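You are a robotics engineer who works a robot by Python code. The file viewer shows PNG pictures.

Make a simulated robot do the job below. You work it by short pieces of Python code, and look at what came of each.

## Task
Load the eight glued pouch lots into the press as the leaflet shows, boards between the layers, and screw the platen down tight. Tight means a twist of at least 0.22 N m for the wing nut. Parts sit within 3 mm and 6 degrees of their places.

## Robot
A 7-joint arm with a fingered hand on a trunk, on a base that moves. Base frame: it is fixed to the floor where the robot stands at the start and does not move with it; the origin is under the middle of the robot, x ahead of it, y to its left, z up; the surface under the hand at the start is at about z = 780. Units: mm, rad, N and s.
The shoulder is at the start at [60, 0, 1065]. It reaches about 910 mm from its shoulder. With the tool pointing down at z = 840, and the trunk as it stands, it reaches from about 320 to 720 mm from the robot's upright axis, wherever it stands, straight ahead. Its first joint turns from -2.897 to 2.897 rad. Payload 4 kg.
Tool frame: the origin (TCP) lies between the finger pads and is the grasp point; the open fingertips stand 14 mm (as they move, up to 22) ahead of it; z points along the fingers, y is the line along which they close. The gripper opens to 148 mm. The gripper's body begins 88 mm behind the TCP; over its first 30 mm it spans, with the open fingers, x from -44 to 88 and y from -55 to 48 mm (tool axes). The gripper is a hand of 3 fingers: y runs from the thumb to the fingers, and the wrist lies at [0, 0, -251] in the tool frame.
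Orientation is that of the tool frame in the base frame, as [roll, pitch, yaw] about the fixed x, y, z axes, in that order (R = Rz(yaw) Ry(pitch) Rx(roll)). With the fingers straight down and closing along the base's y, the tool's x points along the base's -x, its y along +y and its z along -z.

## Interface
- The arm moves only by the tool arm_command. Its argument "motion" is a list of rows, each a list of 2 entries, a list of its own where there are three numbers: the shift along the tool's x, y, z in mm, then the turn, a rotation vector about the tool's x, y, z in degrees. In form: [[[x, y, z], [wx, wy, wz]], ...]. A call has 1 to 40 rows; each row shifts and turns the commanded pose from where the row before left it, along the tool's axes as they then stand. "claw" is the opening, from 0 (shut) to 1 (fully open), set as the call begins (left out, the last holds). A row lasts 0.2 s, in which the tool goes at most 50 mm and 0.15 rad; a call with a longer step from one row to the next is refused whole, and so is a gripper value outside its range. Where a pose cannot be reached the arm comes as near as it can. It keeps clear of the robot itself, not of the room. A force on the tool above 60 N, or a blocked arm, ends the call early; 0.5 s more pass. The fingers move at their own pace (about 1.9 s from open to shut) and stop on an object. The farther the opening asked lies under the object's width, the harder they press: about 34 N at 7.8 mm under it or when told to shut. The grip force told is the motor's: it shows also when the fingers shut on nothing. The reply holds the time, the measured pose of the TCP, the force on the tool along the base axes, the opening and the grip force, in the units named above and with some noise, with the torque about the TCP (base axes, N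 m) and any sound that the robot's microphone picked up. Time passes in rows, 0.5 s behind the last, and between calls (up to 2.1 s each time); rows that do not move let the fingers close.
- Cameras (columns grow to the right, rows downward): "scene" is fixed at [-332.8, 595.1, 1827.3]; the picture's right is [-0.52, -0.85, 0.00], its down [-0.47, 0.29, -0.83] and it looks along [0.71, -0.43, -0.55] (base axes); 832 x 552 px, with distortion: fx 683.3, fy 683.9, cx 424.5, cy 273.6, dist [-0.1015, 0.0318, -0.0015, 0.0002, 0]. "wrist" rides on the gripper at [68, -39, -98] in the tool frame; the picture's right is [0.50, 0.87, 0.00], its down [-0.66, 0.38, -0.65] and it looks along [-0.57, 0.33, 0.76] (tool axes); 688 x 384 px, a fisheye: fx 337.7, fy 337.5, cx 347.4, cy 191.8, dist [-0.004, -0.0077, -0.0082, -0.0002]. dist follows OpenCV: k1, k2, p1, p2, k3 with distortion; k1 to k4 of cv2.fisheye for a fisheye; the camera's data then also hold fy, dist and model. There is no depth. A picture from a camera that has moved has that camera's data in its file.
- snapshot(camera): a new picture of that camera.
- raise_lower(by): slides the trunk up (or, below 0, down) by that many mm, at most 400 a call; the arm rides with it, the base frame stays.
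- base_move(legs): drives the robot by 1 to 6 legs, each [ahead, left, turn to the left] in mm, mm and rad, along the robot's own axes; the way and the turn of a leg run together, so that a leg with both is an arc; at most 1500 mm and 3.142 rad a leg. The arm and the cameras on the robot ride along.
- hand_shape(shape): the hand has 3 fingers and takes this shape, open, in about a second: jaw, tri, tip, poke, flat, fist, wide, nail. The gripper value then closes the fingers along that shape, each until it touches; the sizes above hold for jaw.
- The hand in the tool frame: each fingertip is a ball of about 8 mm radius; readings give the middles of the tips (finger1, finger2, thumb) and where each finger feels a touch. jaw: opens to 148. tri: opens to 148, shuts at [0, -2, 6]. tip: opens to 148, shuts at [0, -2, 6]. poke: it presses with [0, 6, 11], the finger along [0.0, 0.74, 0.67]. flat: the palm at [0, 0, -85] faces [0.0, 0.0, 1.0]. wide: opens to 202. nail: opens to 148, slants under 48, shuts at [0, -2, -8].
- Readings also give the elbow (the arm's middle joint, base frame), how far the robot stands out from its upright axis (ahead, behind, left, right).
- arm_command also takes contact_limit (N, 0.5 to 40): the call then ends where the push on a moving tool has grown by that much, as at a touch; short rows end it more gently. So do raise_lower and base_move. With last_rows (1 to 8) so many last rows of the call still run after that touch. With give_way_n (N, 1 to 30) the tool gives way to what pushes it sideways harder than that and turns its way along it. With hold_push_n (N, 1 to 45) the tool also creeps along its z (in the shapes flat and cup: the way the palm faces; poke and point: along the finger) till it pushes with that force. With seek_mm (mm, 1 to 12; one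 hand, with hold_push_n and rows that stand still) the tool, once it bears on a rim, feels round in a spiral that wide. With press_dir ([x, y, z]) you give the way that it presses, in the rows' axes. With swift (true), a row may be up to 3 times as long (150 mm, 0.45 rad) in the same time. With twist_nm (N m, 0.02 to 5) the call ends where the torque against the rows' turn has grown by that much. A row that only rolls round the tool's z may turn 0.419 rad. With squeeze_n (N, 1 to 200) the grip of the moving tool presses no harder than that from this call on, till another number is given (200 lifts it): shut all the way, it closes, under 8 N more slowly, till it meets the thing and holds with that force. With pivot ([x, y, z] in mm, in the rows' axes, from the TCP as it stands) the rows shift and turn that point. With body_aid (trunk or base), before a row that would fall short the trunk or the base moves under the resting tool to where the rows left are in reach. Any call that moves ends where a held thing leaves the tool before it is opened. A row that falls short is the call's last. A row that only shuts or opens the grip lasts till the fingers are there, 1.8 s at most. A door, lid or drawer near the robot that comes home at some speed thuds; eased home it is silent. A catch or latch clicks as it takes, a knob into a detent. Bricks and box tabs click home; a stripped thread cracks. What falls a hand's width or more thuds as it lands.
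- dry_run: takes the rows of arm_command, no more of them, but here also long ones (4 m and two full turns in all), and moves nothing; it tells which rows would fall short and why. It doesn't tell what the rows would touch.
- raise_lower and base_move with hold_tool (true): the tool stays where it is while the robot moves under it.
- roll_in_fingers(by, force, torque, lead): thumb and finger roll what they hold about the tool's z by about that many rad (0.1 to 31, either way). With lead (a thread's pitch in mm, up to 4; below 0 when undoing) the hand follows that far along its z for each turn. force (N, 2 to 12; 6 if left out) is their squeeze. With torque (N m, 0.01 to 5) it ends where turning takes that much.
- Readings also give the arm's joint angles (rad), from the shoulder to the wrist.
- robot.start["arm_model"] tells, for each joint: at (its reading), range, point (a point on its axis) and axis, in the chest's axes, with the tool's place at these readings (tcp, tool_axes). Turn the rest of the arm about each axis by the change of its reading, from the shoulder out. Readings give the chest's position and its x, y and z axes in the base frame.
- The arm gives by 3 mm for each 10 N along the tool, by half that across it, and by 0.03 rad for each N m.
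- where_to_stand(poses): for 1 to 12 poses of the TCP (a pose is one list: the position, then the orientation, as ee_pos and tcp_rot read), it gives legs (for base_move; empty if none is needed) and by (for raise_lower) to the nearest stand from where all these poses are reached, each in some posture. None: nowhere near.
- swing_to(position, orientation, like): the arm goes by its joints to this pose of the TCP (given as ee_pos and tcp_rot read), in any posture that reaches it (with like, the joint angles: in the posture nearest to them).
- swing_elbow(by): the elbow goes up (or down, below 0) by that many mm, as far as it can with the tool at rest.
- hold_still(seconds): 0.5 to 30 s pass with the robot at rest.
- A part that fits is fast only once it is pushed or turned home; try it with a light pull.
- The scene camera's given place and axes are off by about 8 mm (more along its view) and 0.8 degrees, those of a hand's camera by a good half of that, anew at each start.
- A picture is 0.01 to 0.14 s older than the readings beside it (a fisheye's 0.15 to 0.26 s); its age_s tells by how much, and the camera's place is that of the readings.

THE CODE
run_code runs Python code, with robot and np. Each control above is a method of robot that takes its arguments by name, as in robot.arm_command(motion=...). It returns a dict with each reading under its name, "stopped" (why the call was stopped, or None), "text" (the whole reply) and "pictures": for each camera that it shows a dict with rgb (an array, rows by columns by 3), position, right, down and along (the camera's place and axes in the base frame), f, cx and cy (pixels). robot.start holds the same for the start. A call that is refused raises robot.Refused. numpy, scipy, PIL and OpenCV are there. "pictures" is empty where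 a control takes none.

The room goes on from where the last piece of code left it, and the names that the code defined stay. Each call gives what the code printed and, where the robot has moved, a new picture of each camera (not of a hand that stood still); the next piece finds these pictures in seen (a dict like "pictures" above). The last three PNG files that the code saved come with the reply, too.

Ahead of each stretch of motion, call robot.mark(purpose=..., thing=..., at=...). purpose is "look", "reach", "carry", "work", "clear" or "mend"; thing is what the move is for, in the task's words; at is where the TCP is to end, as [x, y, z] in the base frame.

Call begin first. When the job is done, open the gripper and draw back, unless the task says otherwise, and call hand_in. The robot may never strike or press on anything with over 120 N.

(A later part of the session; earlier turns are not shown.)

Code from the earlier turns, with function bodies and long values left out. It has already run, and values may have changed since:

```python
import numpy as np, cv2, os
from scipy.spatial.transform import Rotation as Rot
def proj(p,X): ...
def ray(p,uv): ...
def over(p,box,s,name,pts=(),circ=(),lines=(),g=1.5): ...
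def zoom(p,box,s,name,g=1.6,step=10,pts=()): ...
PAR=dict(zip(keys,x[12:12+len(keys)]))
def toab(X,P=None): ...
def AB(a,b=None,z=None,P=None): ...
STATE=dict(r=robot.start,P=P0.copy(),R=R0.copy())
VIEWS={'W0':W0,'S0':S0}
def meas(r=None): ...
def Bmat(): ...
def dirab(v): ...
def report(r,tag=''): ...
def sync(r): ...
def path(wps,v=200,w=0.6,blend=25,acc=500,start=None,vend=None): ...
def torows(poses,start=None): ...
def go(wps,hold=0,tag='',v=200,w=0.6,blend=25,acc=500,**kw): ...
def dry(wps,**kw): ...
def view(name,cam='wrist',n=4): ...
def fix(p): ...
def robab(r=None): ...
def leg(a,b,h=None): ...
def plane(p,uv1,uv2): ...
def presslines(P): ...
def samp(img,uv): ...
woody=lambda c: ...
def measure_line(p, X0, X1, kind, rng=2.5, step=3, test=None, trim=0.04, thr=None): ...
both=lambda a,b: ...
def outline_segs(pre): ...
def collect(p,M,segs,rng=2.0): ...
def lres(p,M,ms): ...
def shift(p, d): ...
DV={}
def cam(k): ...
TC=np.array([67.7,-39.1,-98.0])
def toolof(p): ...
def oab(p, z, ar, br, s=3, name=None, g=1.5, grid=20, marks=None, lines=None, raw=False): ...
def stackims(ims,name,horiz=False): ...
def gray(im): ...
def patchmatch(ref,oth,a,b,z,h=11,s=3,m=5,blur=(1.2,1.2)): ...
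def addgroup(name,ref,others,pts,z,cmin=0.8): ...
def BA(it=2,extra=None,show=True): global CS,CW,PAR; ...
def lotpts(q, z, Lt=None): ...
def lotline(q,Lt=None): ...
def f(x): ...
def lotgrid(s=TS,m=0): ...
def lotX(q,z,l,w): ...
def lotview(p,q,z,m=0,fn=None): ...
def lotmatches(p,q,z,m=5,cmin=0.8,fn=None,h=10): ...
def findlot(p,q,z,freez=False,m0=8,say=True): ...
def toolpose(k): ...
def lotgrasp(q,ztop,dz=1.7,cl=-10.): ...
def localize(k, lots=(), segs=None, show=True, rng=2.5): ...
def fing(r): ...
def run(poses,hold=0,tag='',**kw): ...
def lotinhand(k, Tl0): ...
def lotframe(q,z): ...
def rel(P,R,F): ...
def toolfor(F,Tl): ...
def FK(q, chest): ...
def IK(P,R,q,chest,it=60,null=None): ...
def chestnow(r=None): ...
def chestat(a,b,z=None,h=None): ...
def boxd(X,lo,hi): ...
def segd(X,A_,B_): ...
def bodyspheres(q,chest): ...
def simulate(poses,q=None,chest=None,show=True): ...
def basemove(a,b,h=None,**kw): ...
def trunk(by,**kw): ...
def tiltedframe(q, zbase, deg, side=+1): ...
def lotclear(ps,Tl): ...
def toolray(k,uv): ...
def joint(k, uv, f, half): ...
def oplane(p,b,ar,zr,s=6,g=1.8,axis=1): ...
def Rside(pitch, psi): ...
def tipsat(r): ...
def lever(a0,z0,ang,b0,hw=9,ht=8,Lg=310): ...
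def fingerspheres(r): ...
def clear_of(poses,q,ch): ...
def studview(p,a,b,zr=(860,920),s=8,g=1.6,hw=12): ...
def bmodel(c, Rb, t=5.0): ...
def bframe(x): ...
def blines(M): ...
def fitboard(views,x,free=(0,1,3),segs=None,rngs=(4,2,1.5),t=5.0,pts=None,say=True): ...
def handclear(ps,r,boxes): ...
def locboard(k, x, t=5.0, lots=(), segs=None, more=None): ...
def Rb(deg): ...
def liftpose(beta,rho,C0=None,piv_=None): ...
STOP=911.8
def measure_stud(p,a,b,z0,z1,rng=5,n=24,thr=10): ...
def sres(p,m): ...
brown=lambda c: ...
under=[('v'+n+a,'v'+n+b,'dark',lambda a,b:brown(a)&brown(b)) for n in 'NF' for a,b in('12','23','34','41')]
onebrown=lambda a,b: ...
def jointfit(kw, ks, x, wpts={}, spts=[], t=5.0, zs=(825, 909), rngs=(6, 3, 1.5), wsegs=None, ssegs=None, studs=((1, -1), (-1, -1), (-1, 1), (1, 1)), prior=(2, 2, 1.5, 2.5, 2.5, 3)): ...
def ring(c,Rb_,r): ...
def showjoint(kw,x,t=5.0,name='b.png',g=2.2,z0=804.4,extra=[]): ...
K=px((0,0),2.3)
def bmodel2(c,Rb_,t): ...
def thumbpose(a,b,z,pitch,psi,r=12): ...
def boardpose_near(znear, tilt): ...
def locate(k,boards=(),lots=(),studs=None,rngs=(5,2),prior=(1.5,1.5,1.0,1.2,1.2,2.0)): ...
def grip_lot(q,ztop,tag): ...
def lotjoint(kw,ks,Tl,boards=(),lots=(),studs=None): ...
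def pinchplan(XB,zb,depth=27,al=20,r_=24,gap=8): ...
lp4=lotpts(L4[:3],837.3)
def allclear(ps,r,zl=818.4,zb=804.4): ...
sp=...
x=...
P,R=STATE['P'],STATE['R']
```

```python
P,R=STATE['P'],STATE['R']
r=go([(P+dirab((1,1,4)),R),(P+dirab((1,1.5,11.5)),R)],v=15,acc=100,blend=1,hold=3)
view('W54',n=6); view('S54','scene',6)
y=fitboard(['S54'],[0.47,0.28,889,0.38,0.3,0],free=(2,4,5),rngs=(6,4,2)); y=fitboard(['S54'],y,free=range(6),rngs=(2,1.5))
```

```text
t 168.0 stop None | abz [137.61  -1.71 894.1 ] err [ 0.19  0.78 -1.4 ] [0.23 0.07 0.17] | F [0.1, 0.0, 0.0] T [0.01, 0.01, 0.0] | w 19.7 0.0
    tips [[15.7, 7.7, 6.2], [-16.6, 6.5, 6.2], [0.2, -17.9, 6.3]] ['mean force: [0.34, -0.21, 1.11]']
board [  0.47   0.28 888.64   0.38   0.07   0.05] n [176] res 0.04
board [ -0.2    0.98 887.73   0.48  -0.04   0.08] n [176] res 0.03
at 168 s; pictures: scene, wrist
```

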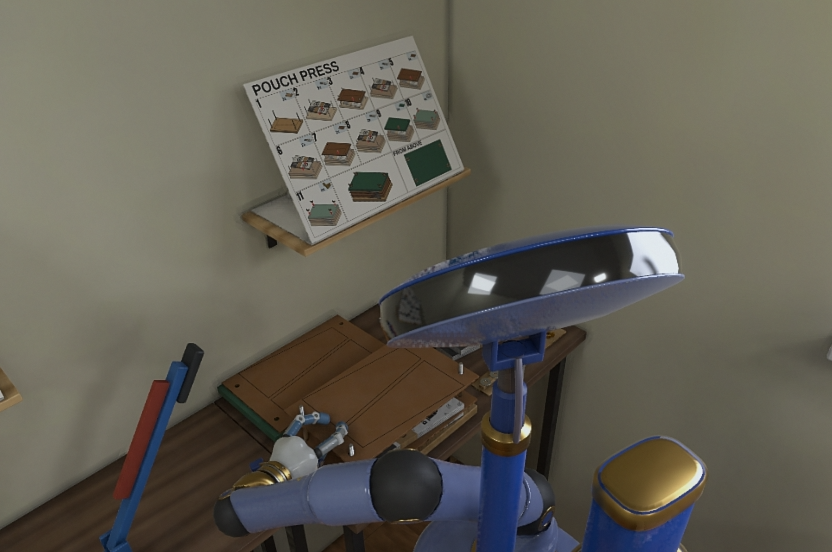

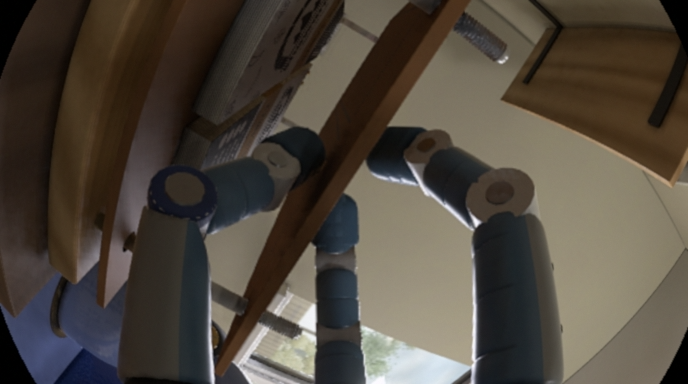

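```python
P,R=STATE['P'],STATE['R']
r=run([(P+dirab((0,0,1.5)),R),(P+dirab((0,0,3)),R),(P+dirab((0,0,3)),R),(P+dirab((-0.35,-0.65,3)),R),(P+dirab((-0.7,-1.3,3)),R)],hold=3)
view('W55',n=6); view('S55','scene',6)
for g in([0,0,890,0,0.4,0],[0,0,874,0,6.5,0]):
    y=fitboard(['S55'],g,free=(2,4,5),rngs=(6,4,2)); y=fitboard(['S55'],y,free=range(6),rngs=(2,1.5))
```

```text
t 169.8 stop None | abz [136.81  -1.83 895.3 ] err [ 1.36  1.   -3.2 ] [0.23 0.07 0.17] | F [-0.6, 0.2, -1.0] T [0.03, 0.02, -0.01] | w 19.0 0.1
    tips [[15.7, 7.7, 6.2], [-16.3, 9.0, 5.4], [0.2, -17.9, 6.3]] ['mean force: [0.2, 0.22, -1.5]', 'touch: [-, -, [-0.2, -10.7, 4.7]]']
board [  0.     0.   888.88   0.     0.49   0.09] n [175] res 0.05
board [ -0.16   0.6  888.13   0.36   0.09   0.08] n [175] res 0.03
board [  0.     0.   888.88   0.     0.49   0.09] n [175] res 0.05
board [ -0.17   0.61 888.13   0.36   0.09   0.08] n [175] res 0.03
at 170 s; pictures: scene, wrist
```

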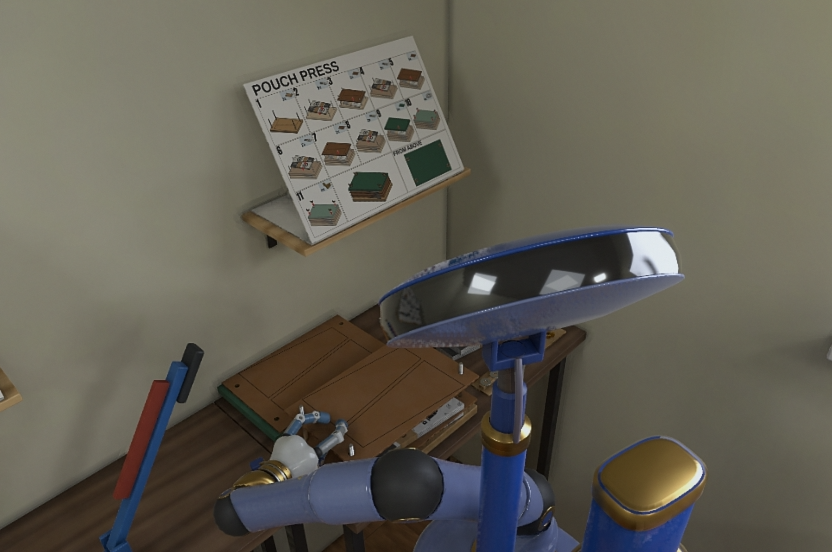

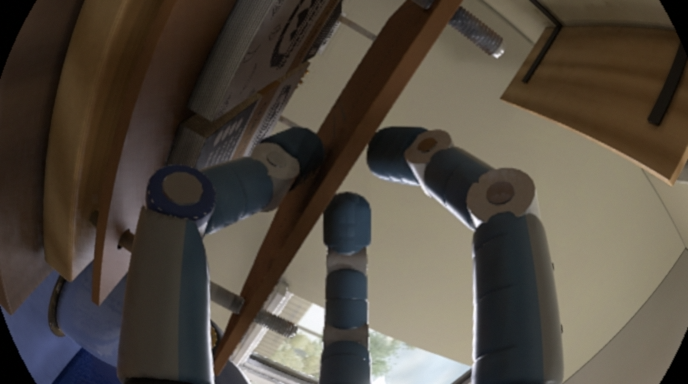

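```python
P,R=STATE['P'],STATE['R']
r=run([(P+dirab((-0.6,-0.4,0)),R),(P+dirab((-1.2,-0.8,0)),R)],hold=3)
view('W56',n=6); view('S56','scene',6)
for g in([0,0,890,0,0.4,0],[0,0,874,0,6.5,0]):
    y=fitboard(['S56'],g,free=(2,4,5),rngs=(6,4,2)); y=fitboard(['S56'],y,free=range(6),rngs=(2,1.5))
```

```text
t 170.8 stop None | abz [136.18  -3.66 896.2 ] err [ 0.21  1.27 -2.3 ] [0.23 0.07 0.17] | F [-0.8, 0.2, -1.0] T [-0.02, -0.01, -0.02] | w 20.3 0.0
    tips [[15.7, 7.7, 6.2], [-16.3, 9.0, 5.4], [0.2, -17.9, 6.3]] ['mean force: [0.37, 0.34, -1.17]', 'touch: [-, -, [0.1, -10.9, 4.1]]']
board [  0.     0.   887.8    0.     0.07   0.09] n [173] res 0.1
board [ -1.33  -0.52 888.35  -0.04   0.18   0.07] n [174] res 0.03
board [  0.     0.   887.8    0.     0.07   0.09] n [173] res 0.1
board [ -1.33  -0.52 888.35  -0.04   0.18   0.07] n [174] res 0.03
at 171 s; pictures: scene, wrist
```

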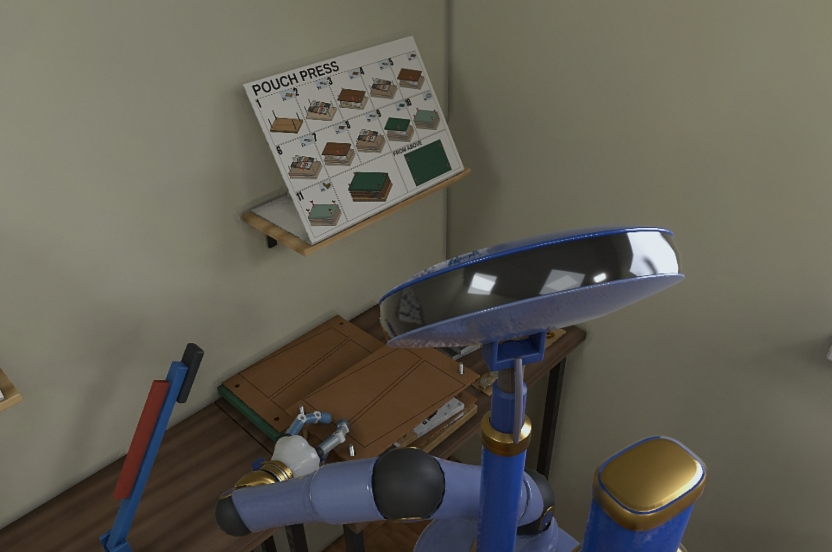

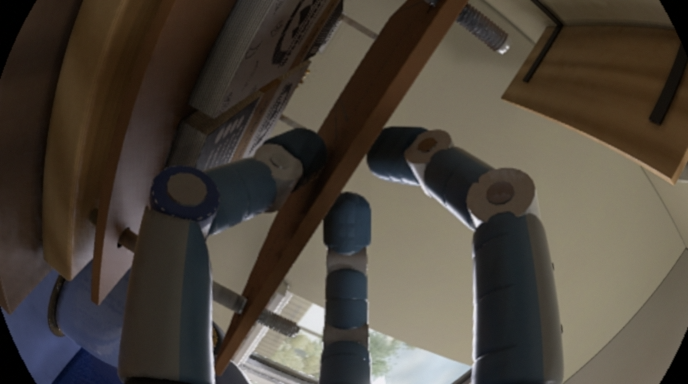

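```python
WS=[(a,b,k,None) for a,b,k,t in under]+[('uNR','uNL','edge',None),('uNL','uFL','edge',None),('cNL','cFL','edge',None)]
def nextjoint(kw,ks,prev,x,**kw_):
    # start from the last fitted camera pose, moved by the commanded change
    Pp_,Rp_=toolpose(prev); P=Pp_+(STATE['P']-VIEWS[prev]['cmdP']); R=STATE['R']@VIEWS[prev]['cmdR'].T@Rp_
    P0_,R0_=toolof(VIEWS[kw]); DV[kw]=np.r_[P+R@TC-VIEWS[kw]['position'],1e3*Rot.from_matrix(R@R0_.T).as_rotvec()]
    return jointfit(kw,ks,x,**kw_)
_view=view
def view(name,cam='wrist',n=4):
    p=_view(name,cam,n); p['cmdP']=STATE['P'].copy(); p['cmdR']=STATE['R'].copy(); return p
VIEWS['W56']['cmdP']=STATE['P'].copy(); VIEWS['W56']['cmdR']=STATE['R'].copy()
DV['W56']=DV['W52'].copy()
x=jointfit('W56','S56',[-0.7,-1.17,889.2,-0.13,0.25,0.05],zs=(835,909),rngs=(8,5,3,1.5),wsegs=WS)
showjoint('W56',x,z0=823.3)
```

```text
board [ -1.61  -0.25 888.01  -0.05   0.2    0.1 ] D [ 1.32  0.43 -2.56 -2.83  1.79 -2.45] res scene 0.03 under 0.21 230 studs 0.13 38
NR [ -1.66  -0.11 -29.42] NL [ -1.66  -0.39 -28.4 ] FR [ -1.53  -0.11 -29.18] FL [ -1.53  -0.39 -28.17]
at 171 s; pictures: b.png
```

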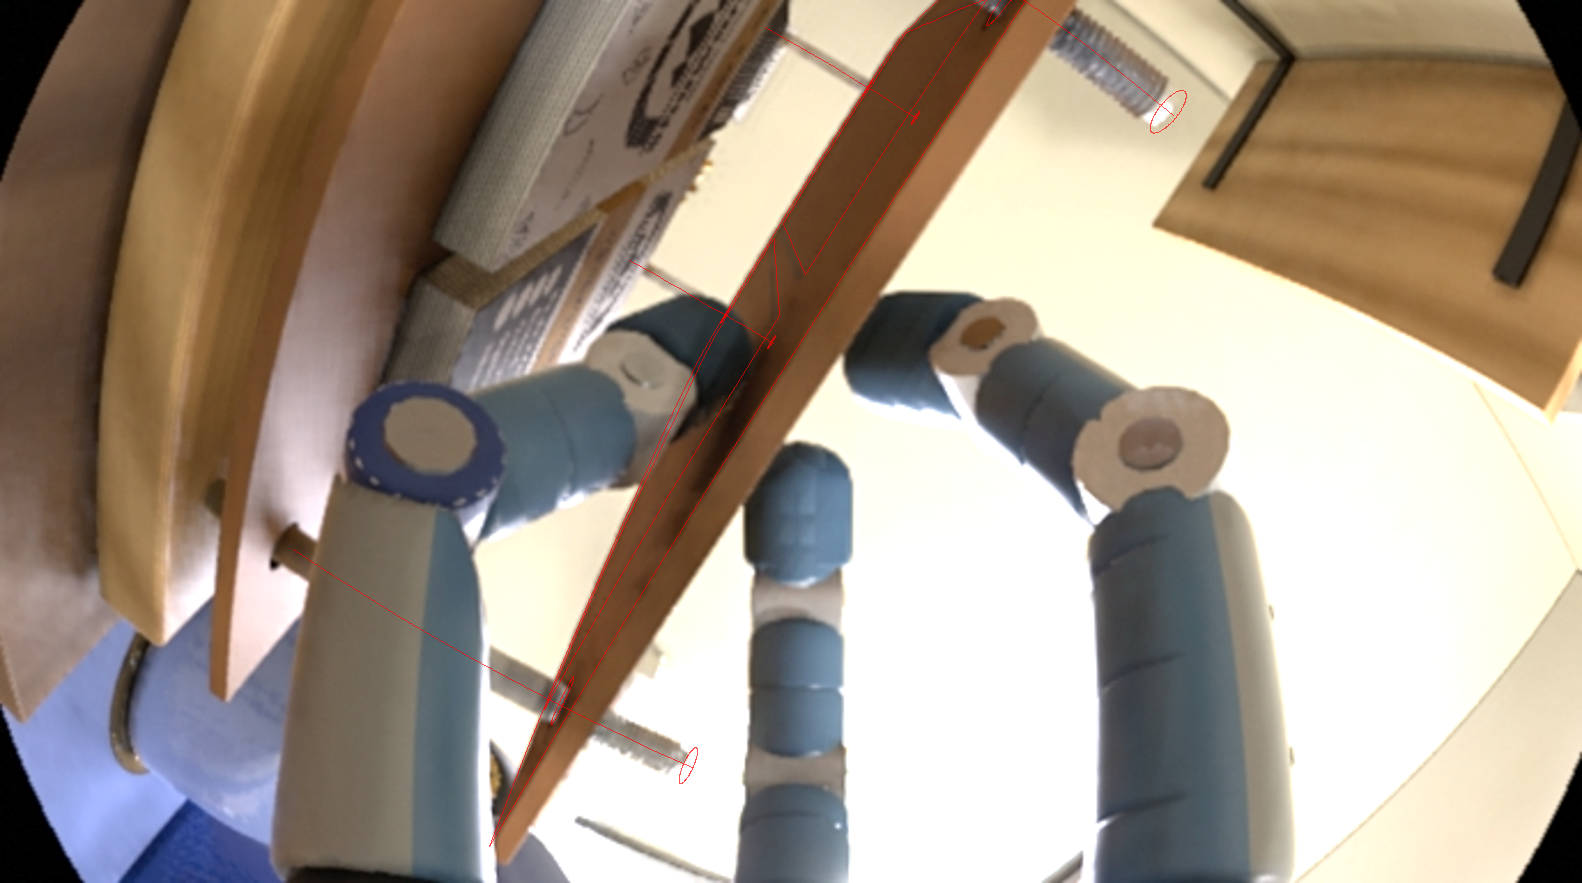

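```python
import inspect
print([k for k in VIEWS][-12:])
for n in ['X','XJ','xj','x','XB2','X56']:
    if n in globals(): print(n, globals()[n])
view('W57'); view('S57','scene')
xj=np.array([-1.6,-0.25,888.0,-0.05,0,0])
print(toab(STATE['P']), toab(meas(STATE['r'])[0]) if 'meas' in globals() else '')
```

```text
['S50', 'S51', 'S52', 'W52', 'W53', 'S53', 'W54', 'S54', 'W55', 'S55', 'W56', 'S56']
X [[  14.18 -343.23  871.  ]
 [  36.04 -336.66  891.65]
 [  57.9  -330.1   912.29]
 [  79.76 -323.54  932.94]
 [ 101.62 -316.98  953.58]
 [ 123.48 -310.42  974.23]
 [ 145.34 -303.85  994.87]
 [ 167.2  -297.29 1015.52]
 [ 189.06 -290.73 1036.17]
 [ 210.93 -284.17 1056.81]
 [ 232.79 -277.61 1077.46]
 [ 254.65 -271.04 1098.1 ]
 [ 254.65 -271.04 1098.1 ]
 [ 264.04 -254.54 1075.41]
 [ 273.42 -238.03 1052.73]
 [ 282.81 -221.52 1030.04]
 [ 292.2  -205.02 1007.35]
 [ 301.59 -188.51  984.66]
 [ 310.98 -172.    961.97]
 [ 320.36 -155.5   939.29]
 [ 329.75 -138.99  916.6 ]
 [ 339.14 -122.48  893.91]
 [ 348.53 -105.98  871.22]
 [ 357.92  -89.47  848.54]
 [ 358.27  -89.61  848.4 ]
 [ 326.36  -77.08  859.4 ]
 [ 295.34  -64.91  870.09]
 [ 268.75  -54.47  879.26]
 [ 237.72  -42.3   889.95]
 [ 238.7    31.64  847.89]]
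x [ -1.61  -0.25 888.01  -0.05   0.2    0.1 ]
[135.01  -4.2  898.5 ] [136.18  -3.66 896.2 ]
at 171 s; pictures: none, as the robot has not moved
```

```python
DV['W57']=DV['W56'].copy()
x=jointfit('W57','S57',x,rngs=(2.5,1.5,1.5),wsegs=WS,zs=(888,909))
showjoint('W57',x)
zoom(cam('S57'),(330,150,600,360),4,'a.png')
```

```text
board [ -2.12   0.32 887.27  -0.01   0.13   0.14] D [ 0.29  0.59 -3.8  -4.58  1.56  4.37] res scene 0.03 under 0.22 224 studs 0.08 35
NR [ -2.12   0.37 -30.04] NL [ -2.12   0.3  -29.38] FR [ -2.09   0.37 -29.69] FL [ -2.09   0.3  -29.03]
at 171 s; pictures: b.png, a.png
```

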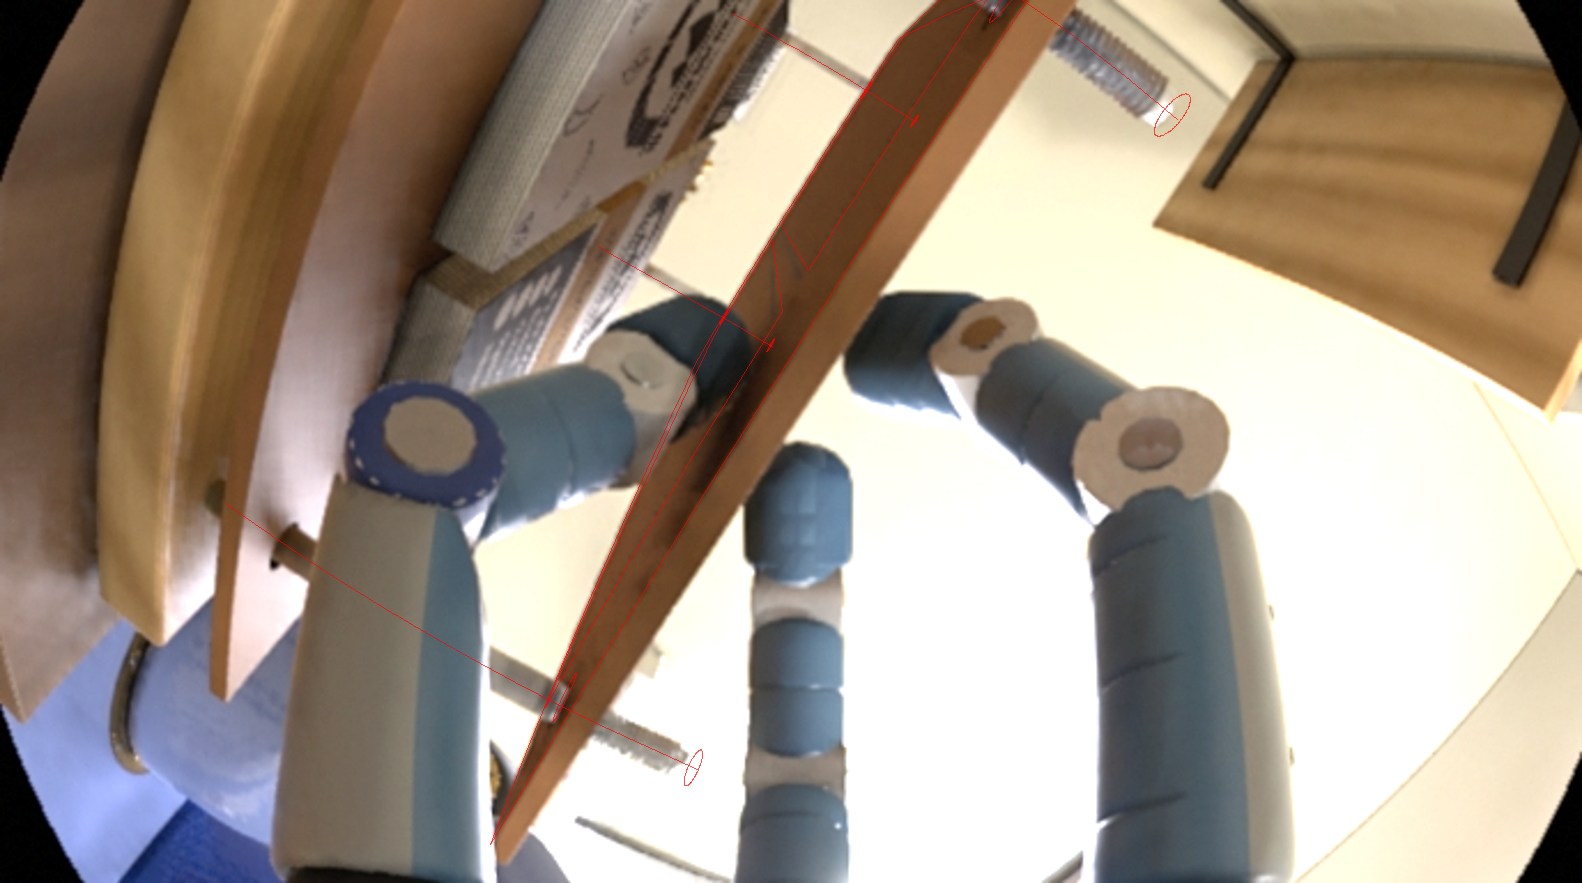

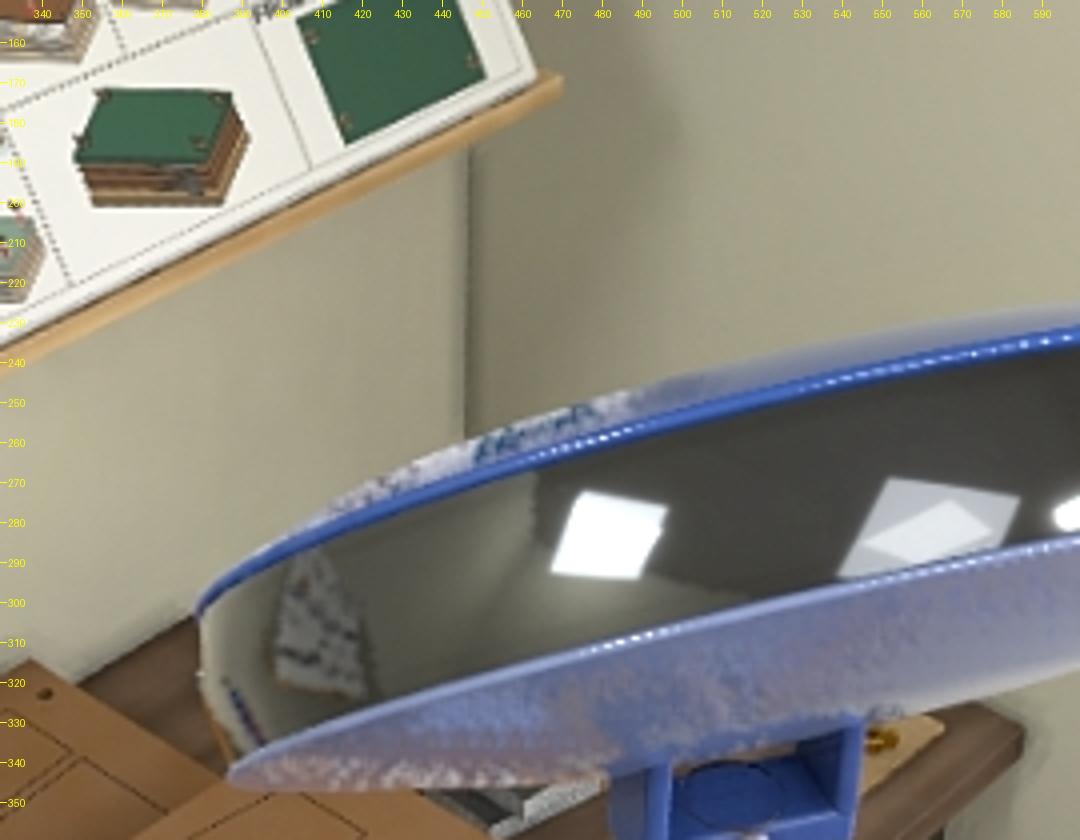

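```python
p=cam('S57')
pts=[proj(p,AB(i*146.8,j*70,888)) for i in(-1,1) for j in(-1,1)]
print(pts)
zoom(p,(250,320,520,520),5,'a.png')
zoom(cam('W57'),(200,270,320,370),10,'b.png',g=2.0)
zoom(cam('W57'),(400,0,530,70),10,'c.png',g=2.0)
```

```text
[array([460.37, 371.74]), array([410.55, 341.65]), array([351.42, 453.56]), array([301.8 , 414.32])]
at 171 s; pictures: a.png, b.png, c.png
```

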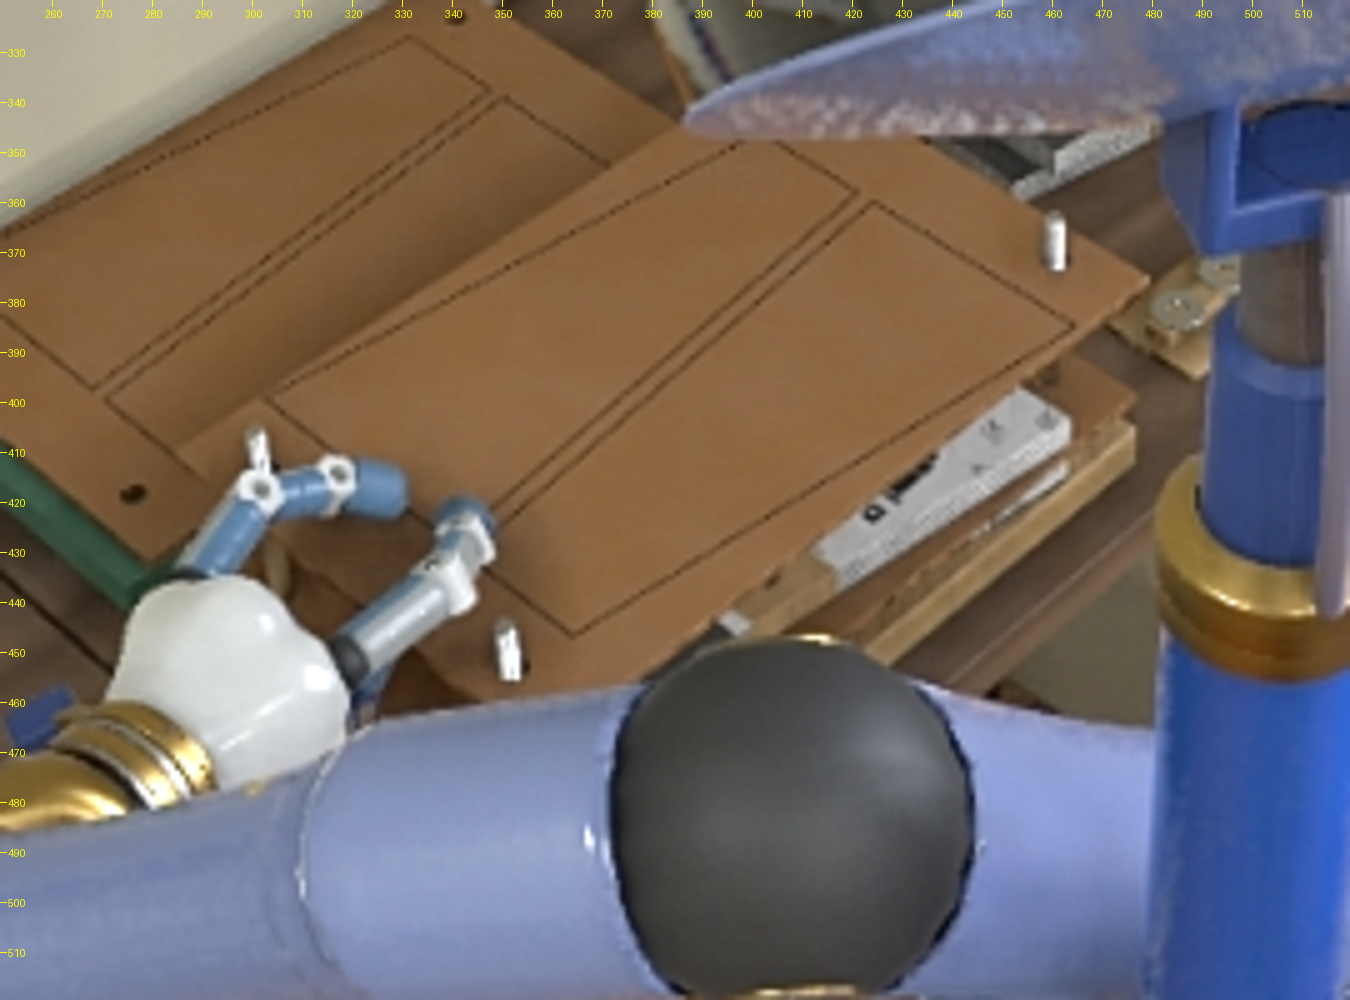

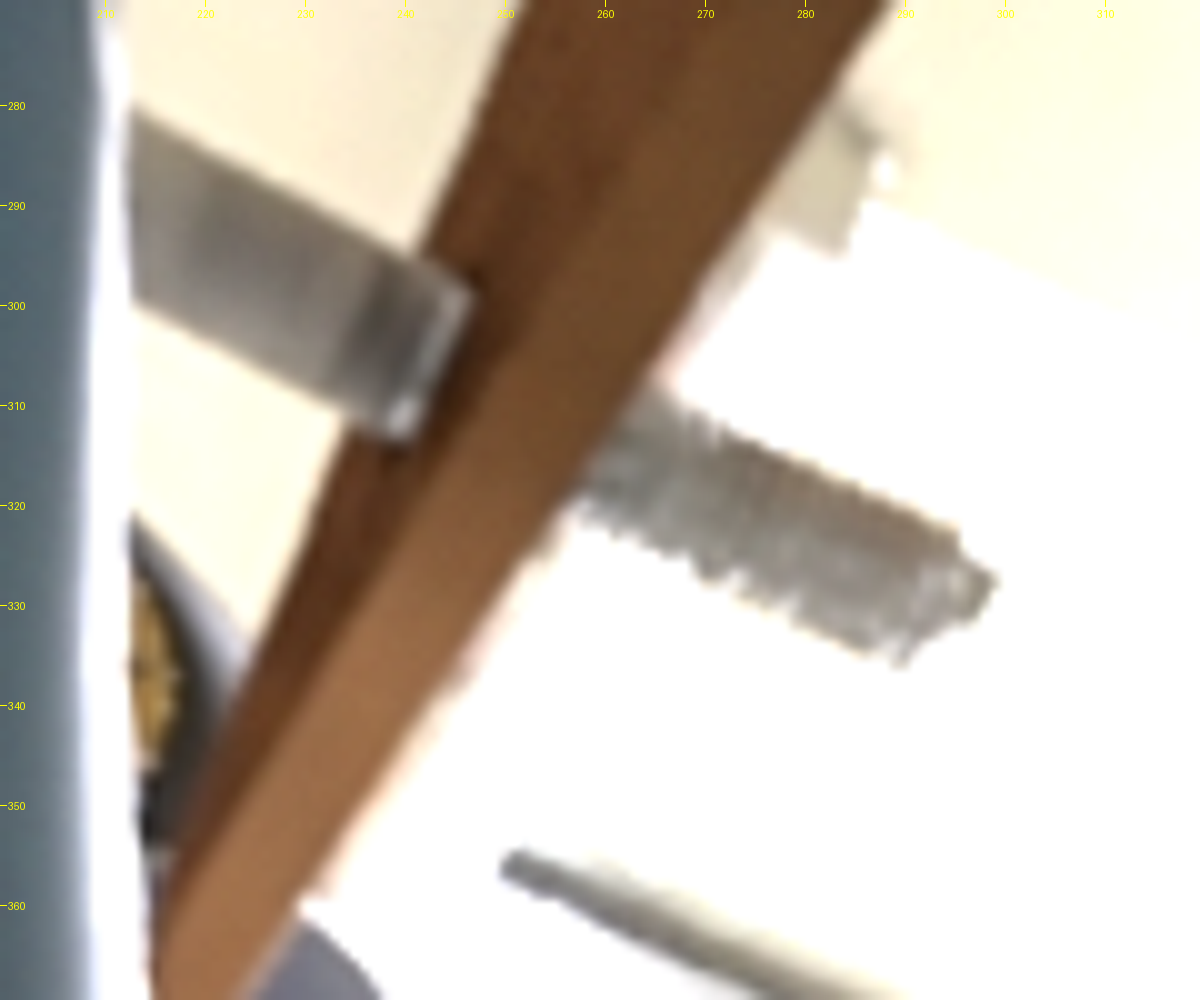

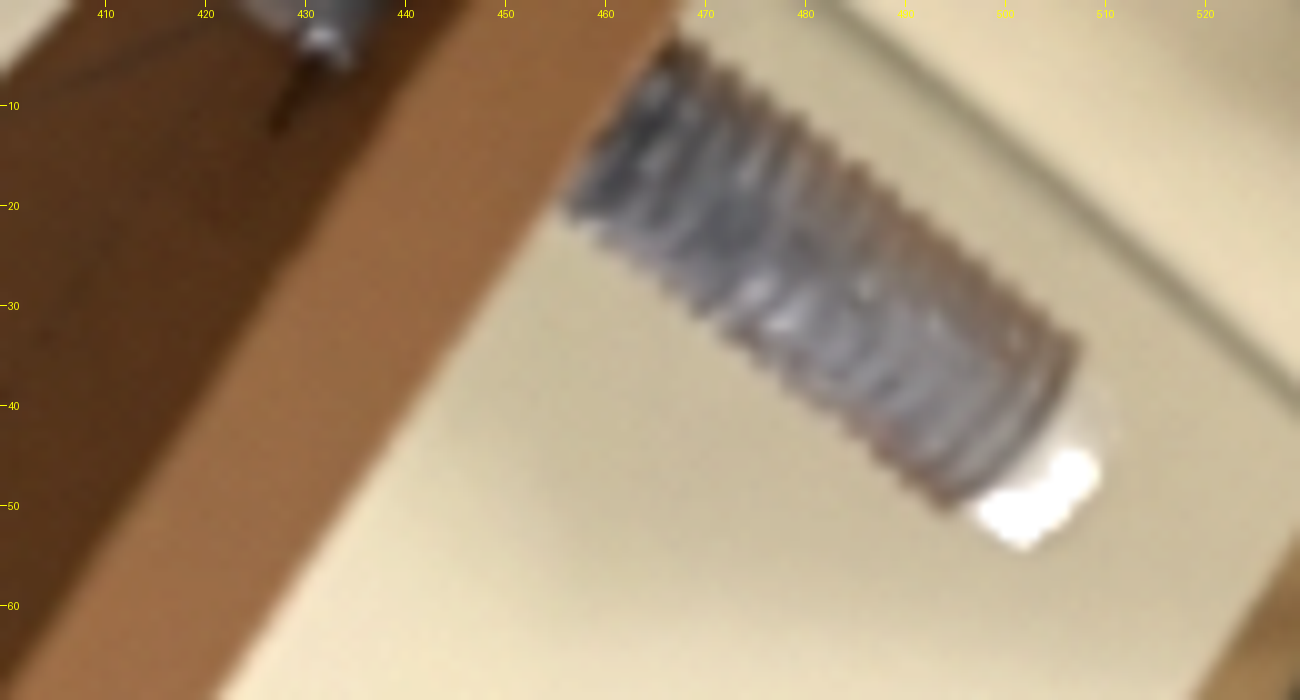

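```python
P0,R0=STATE['P'].copy(),STATE['R'].copy()
robot.mark(purpose='mend',thing='board 2: centre its holes on the studs',at=list(P0+[0,0,-10]))
dz=np.cumsum([1.5,2,2,1.2,0.8,0.6,0.6,0.6,0.6,0.6,0.5,0.5])
r=run([(P0-[0,0,d],R0) for d in dz],hold=3,contact_limit=5)
print(r['text'])
```

```text
 t 174.8 stop stopped in row 15: the force on the tool changed by as much as was asked; the commanded pose now lies on the row's line, as far along as the tool got | abz [135.85  -3.23 887.1 ] err [0.71 1.07 0.1 ] [0.13 0.01 0.17] | F [0.3, 0.5, 4.0] T [-0.03, -0.02, 0.0] | w 19.5 0.0
    tips [[16.1, 9.1, 6.6], [-14.8, 9.2, 6.3], [0.2, -17.9, 6.3]] ['mean force: [-0.86, 1.41, 3.68]', 'touch: [[16.0, 3.5, 6.8], [-14.9, 3.7, 6.9], -]', "stopped in row 15: the force on the tool changed by as much as was asked; the commanded pose now lies on the row's line, as far along as the tool got"]
clock: 174.8
ee_pos: [509.4, 291.8, 887.1]
tcp_rot: [1.737, -0.002, 0.533]
wrist_force: [0.3, 0.5, 4.0]
mean force: [-0.86, 1.41, 3.68]
wrist_torque: [-0.03, -0.02, 0.0]
width: 19.5
gripper_force: 0.0
shape: jaw
fingertips: [[16.1, 9.1, 6.6], [-14.8, 9.2, 6.3], [0.2, -17.9, 6.3]]
touch: [[16.0, 3.5, 6.8], [-14.9, 3.7, 6.9], -]
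joint angles: [-1.836, 0.74, -0.88, 1.833, -0.668, 1.546, 2.231]
elbow: [174.5, 324.1, 1101.3]
joints allow a turn about the tool's z of: [0.698, -5.585]
trunk travel left (down, up): [-305.0, 285.0]
robot x, y, heading: [150.2, 81.5, 0.006]
stands out: [392.0, 320.0, 480.0, 321.0]
chest position: [153.4, 81.5, 870.7]
chest axes: [[1.0, 0.0024, 0.0002], [-0.0024, 1.0, -0.0001], [-0.0002, 0.0001, 1.0]]
stopped in row 15: the force on the tool changed by as much as was asked; the commanded pose now lies on the row's line, as far along as the tool got
at 175 s; pictures: scene, wrist
```

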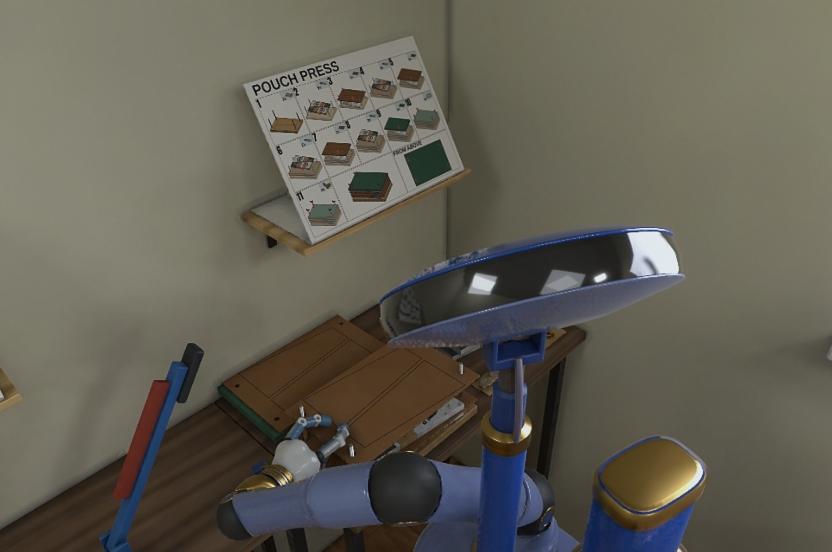

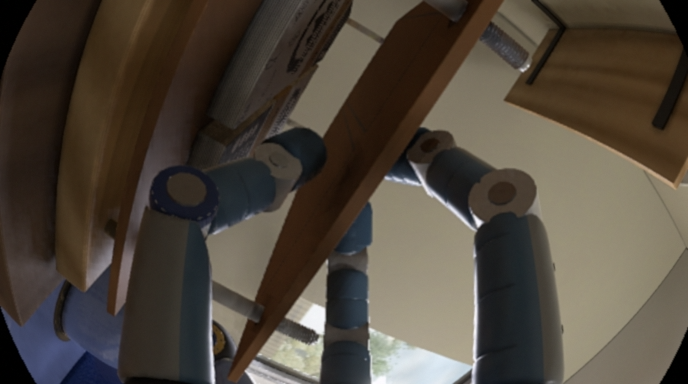

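```python
view('W58'); view('S58','scene')
xs=fitboard(['S57'],[-1.5,0,888,0,0.2,0],free=(0,1,3)); xs=fitboard(['S58'],[-1.5,0,888,0,0,0],free=(0,1,3))
x=nextjoint('W58','S58','W57',[-1.6,-0.2,888,0,0,0],rngs=(4,2.5,1.5),wsegs=WS,zs=(892,907))
showjoint('W58',x)
```

```text
board [ -1.57  -0.26 888.    -0.04   0.2    0.  ] n [174] res 0.04
board [ -1.17  -0.64 888.    -0.04   0.     0.  ] n [177] res 0.03
board [  0.36  -2.35 890.2   -0.13   0.15  -0.03] D [  1.8   -0.72  -6.02 -18.9    2.05   5.49] res scene 0.04 under 0.12 149 studs 0.08 48
NR [  0.21  -2.01 -26.95] NL [  0.21  -2.69 -26.17] FR [  0.53  -2.01 -27.03] FL [  0.53  -2.69 -26.25]
at 175 s; pictures: b.png
```

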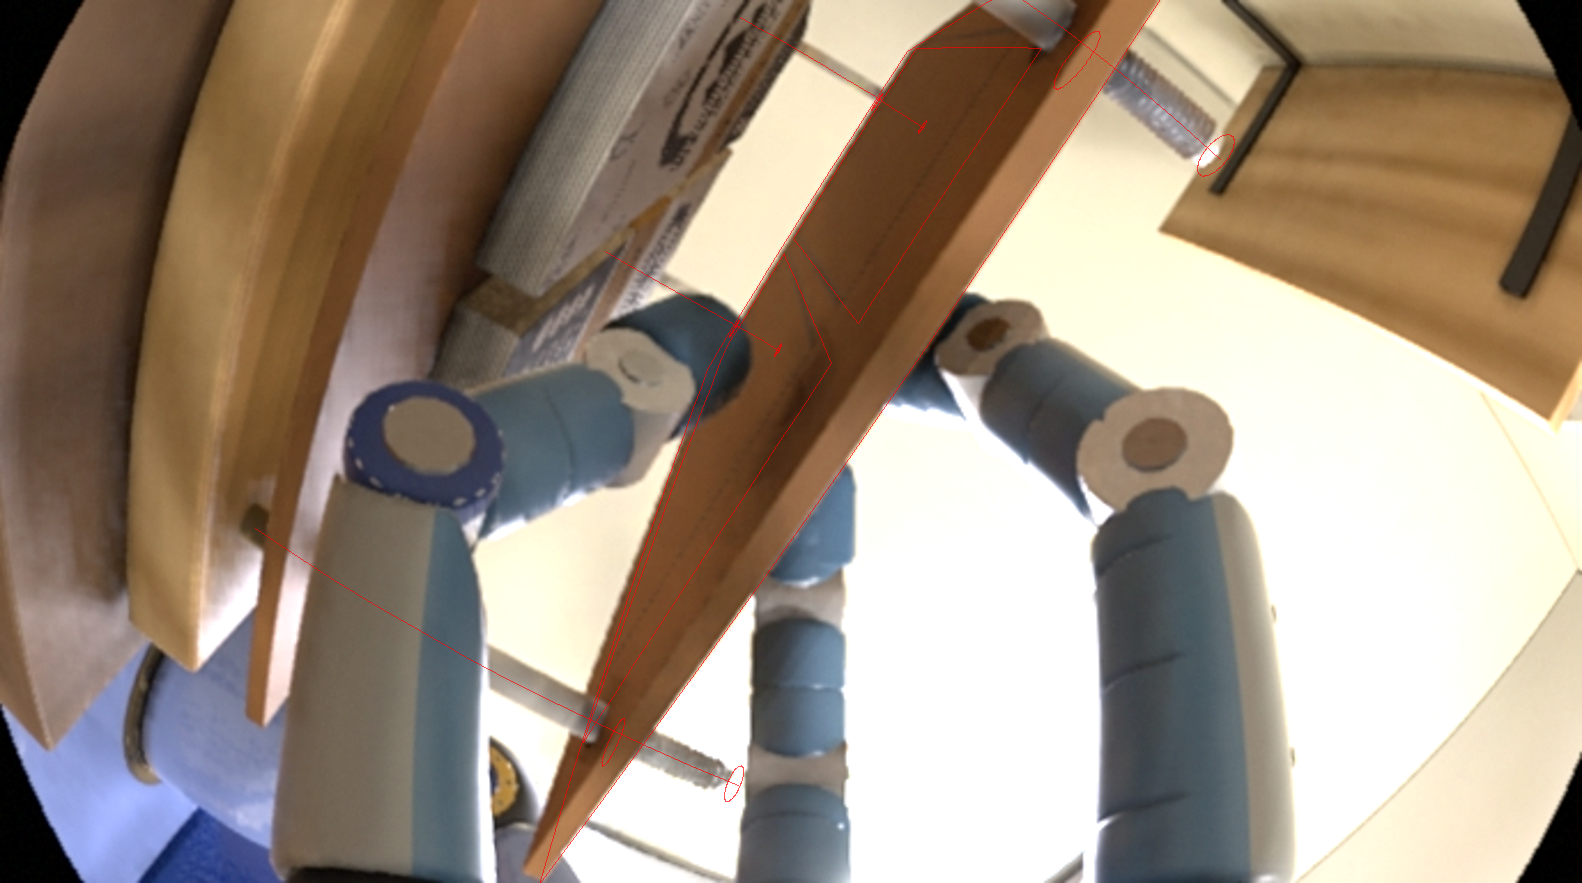

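```python
zoom(cam('W58'),(425,0,495,50),18,'a.png',g=2.8,step=5)
zoom(cam('W58'),(235,285,295,340),18,'b.png',g=2.8,step=5)
```

```text
at 175 s; pictures: a.png, b.png
```

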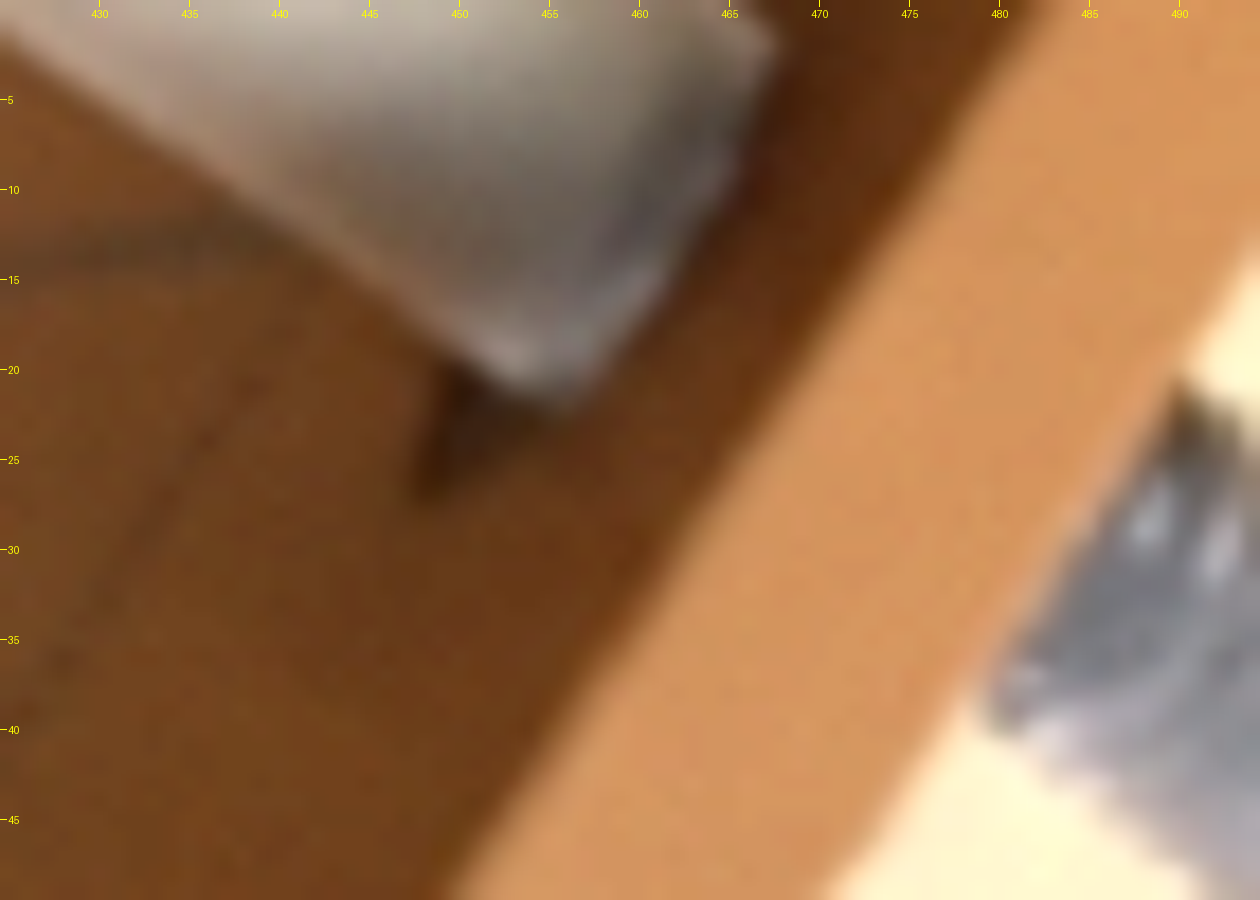

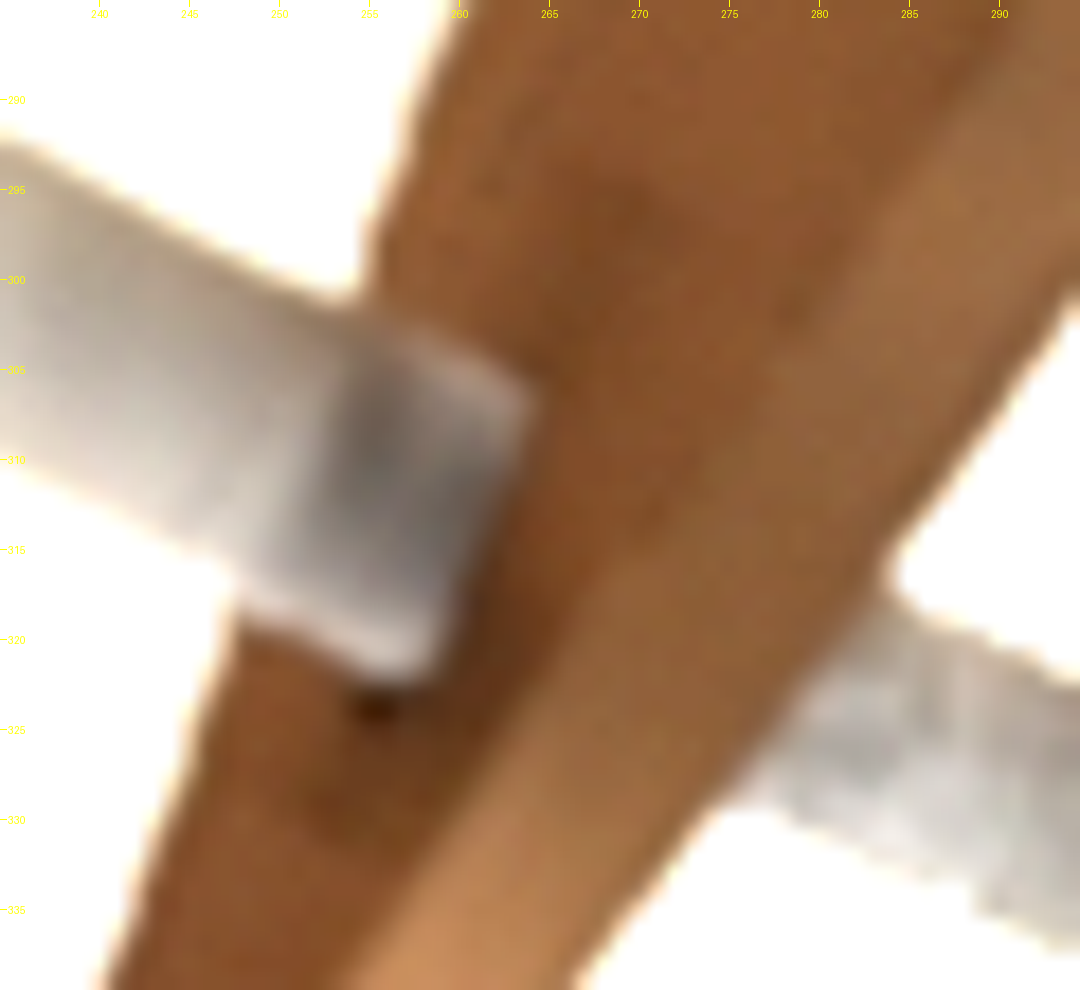

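```python
p=cam('W58'); C=toab(p['position']); print('cam',C)
A_=[];b_=[]
for (sa,sb),edge0,edge1,hole in [((146.8,70),(467.5,-2),(454.5,21.5),(447.7,27.5)),((146.8,-70),(264.3,306.2),(256.5,322.6),(254.8,325.3))]:
    az=lambda q: np.arctan2(*( (Bmat().T@ray(p,q))[[1,0]]))
    d=np.hypot(sa-C[0],sb-C[1]); a0,a1,ah=[az(np.array(q,float)) for q in(edge0,edge1,hole)]
    w=lambda t:(t+np.pi)%(2*np.pi)-np.pi
    print('d',d,'stud width',w(a1-a0)*d,'protr',w(ah-a1)*d)
    n=np.array([-np.sin(a1),np.cos(a1)])*np.sign(w(a1-a0)); A_.append(n); b_.append(abs(w(ah-a1))*d-1.25)
print(A_,b_,np.linalg.solve(A_,b_))
```

```text
cam [251.14  38.75 860.04]
Traceback (most recent call last):
  File "code101", line 5, in <module>
    d=np.hypot(sa-C[0],sb-C[1]); a0,a1,ah=[az(np.array(q,float)) for q in(edge0,edge1,hole)]
                                           ~~^^^^^^^^^^^^^^^^^^^
  File "code101", line 4, in <lambda>
    az=lambda q: np.arctan2(*( (Bmat().T@ray(p,q))[[1,0]]))
                                ~~~~~~~~^~~~~~~~~
ValueError: matmul: Input operand 1 has a mismatch in its core dimension 0, with gufunc signature (n?,k),(k,m?)->(n?,m?) (size 1 is different from 3)
at 175 s; pictures: none, as the robot has not moved
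```

```python
A_=[];b_=[]
for (sa,sb),edge0,edge1,hole in [((146.8,70),(467.5,-2),(454.5,21.5),(447.7,27.5)),((146.8,-70),(264.3,306.2),(256.5,322.6),(254.8,325.3))]:
    az=lambda q: np.arctan2(*( (Bmat().T@np.ravel(ray(p,q)))[[1,0]]))
    d=np.hypot(sa-C[0],sb-C[1]); a0,a1,ah=[az(np.array(q,float)) for q in(edge0,edge1,hole)]
    w=lambda t:(t+np.pi)%(2*np.pi)-np.pi
    print('d',d,'stud width',w(a1-a0)*d,'protr',w(ah-a1)*d)
    n=np.array([-np.sin(a1),np.cos(a1)])*np.sign(w(a1-a0)); A_.append(n); b_.append(abs(w(ah-a1))*d-1.25)
print(A_,b_,np.linalg.solve(A_,b_))
```

```text
d 108.91730927735487 stud width 8.876569601151978 protr 2.942842346303325
d 150.70934847152714 stud width 8.21743807410623 protr 1.4335118322792666
[array([-0.25, -0.97]), array([ 0.74, -0.67])] [np.float64(1.6928423463033249), np.float64(0.1835118322792666)] [-1.09 -1.47]
at 175 s; pictures: none, as the robot has not moved
```

```python
P0,R0=STATE['P'].copy(),STATE['R'].copy()
d=dirab(2.8,2.8,0) if len(inspect.signature(dirab).parameters)>=3 else None
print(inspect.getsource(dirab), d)
robot.mark(purpose='mend',thing='board 2: slide its holes over the stud steps',at=list(P0+d+[0,0,-1.2]))
r=run([(P0+0.5*d+[0,0,-0.8],R0),(P0+d+[0,0,-1.2],R0)],hold=4)
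print(r['text'])
```

```text
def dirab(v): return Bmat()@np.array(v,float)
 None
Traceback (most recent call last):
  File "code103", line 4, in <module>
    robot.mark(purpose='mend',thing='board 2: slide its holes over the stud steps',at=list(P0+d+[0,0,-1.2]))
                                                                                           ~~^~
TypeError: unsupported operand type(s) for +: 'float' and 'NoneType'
at 175 s; pictures: none, as the robot has not moved
```

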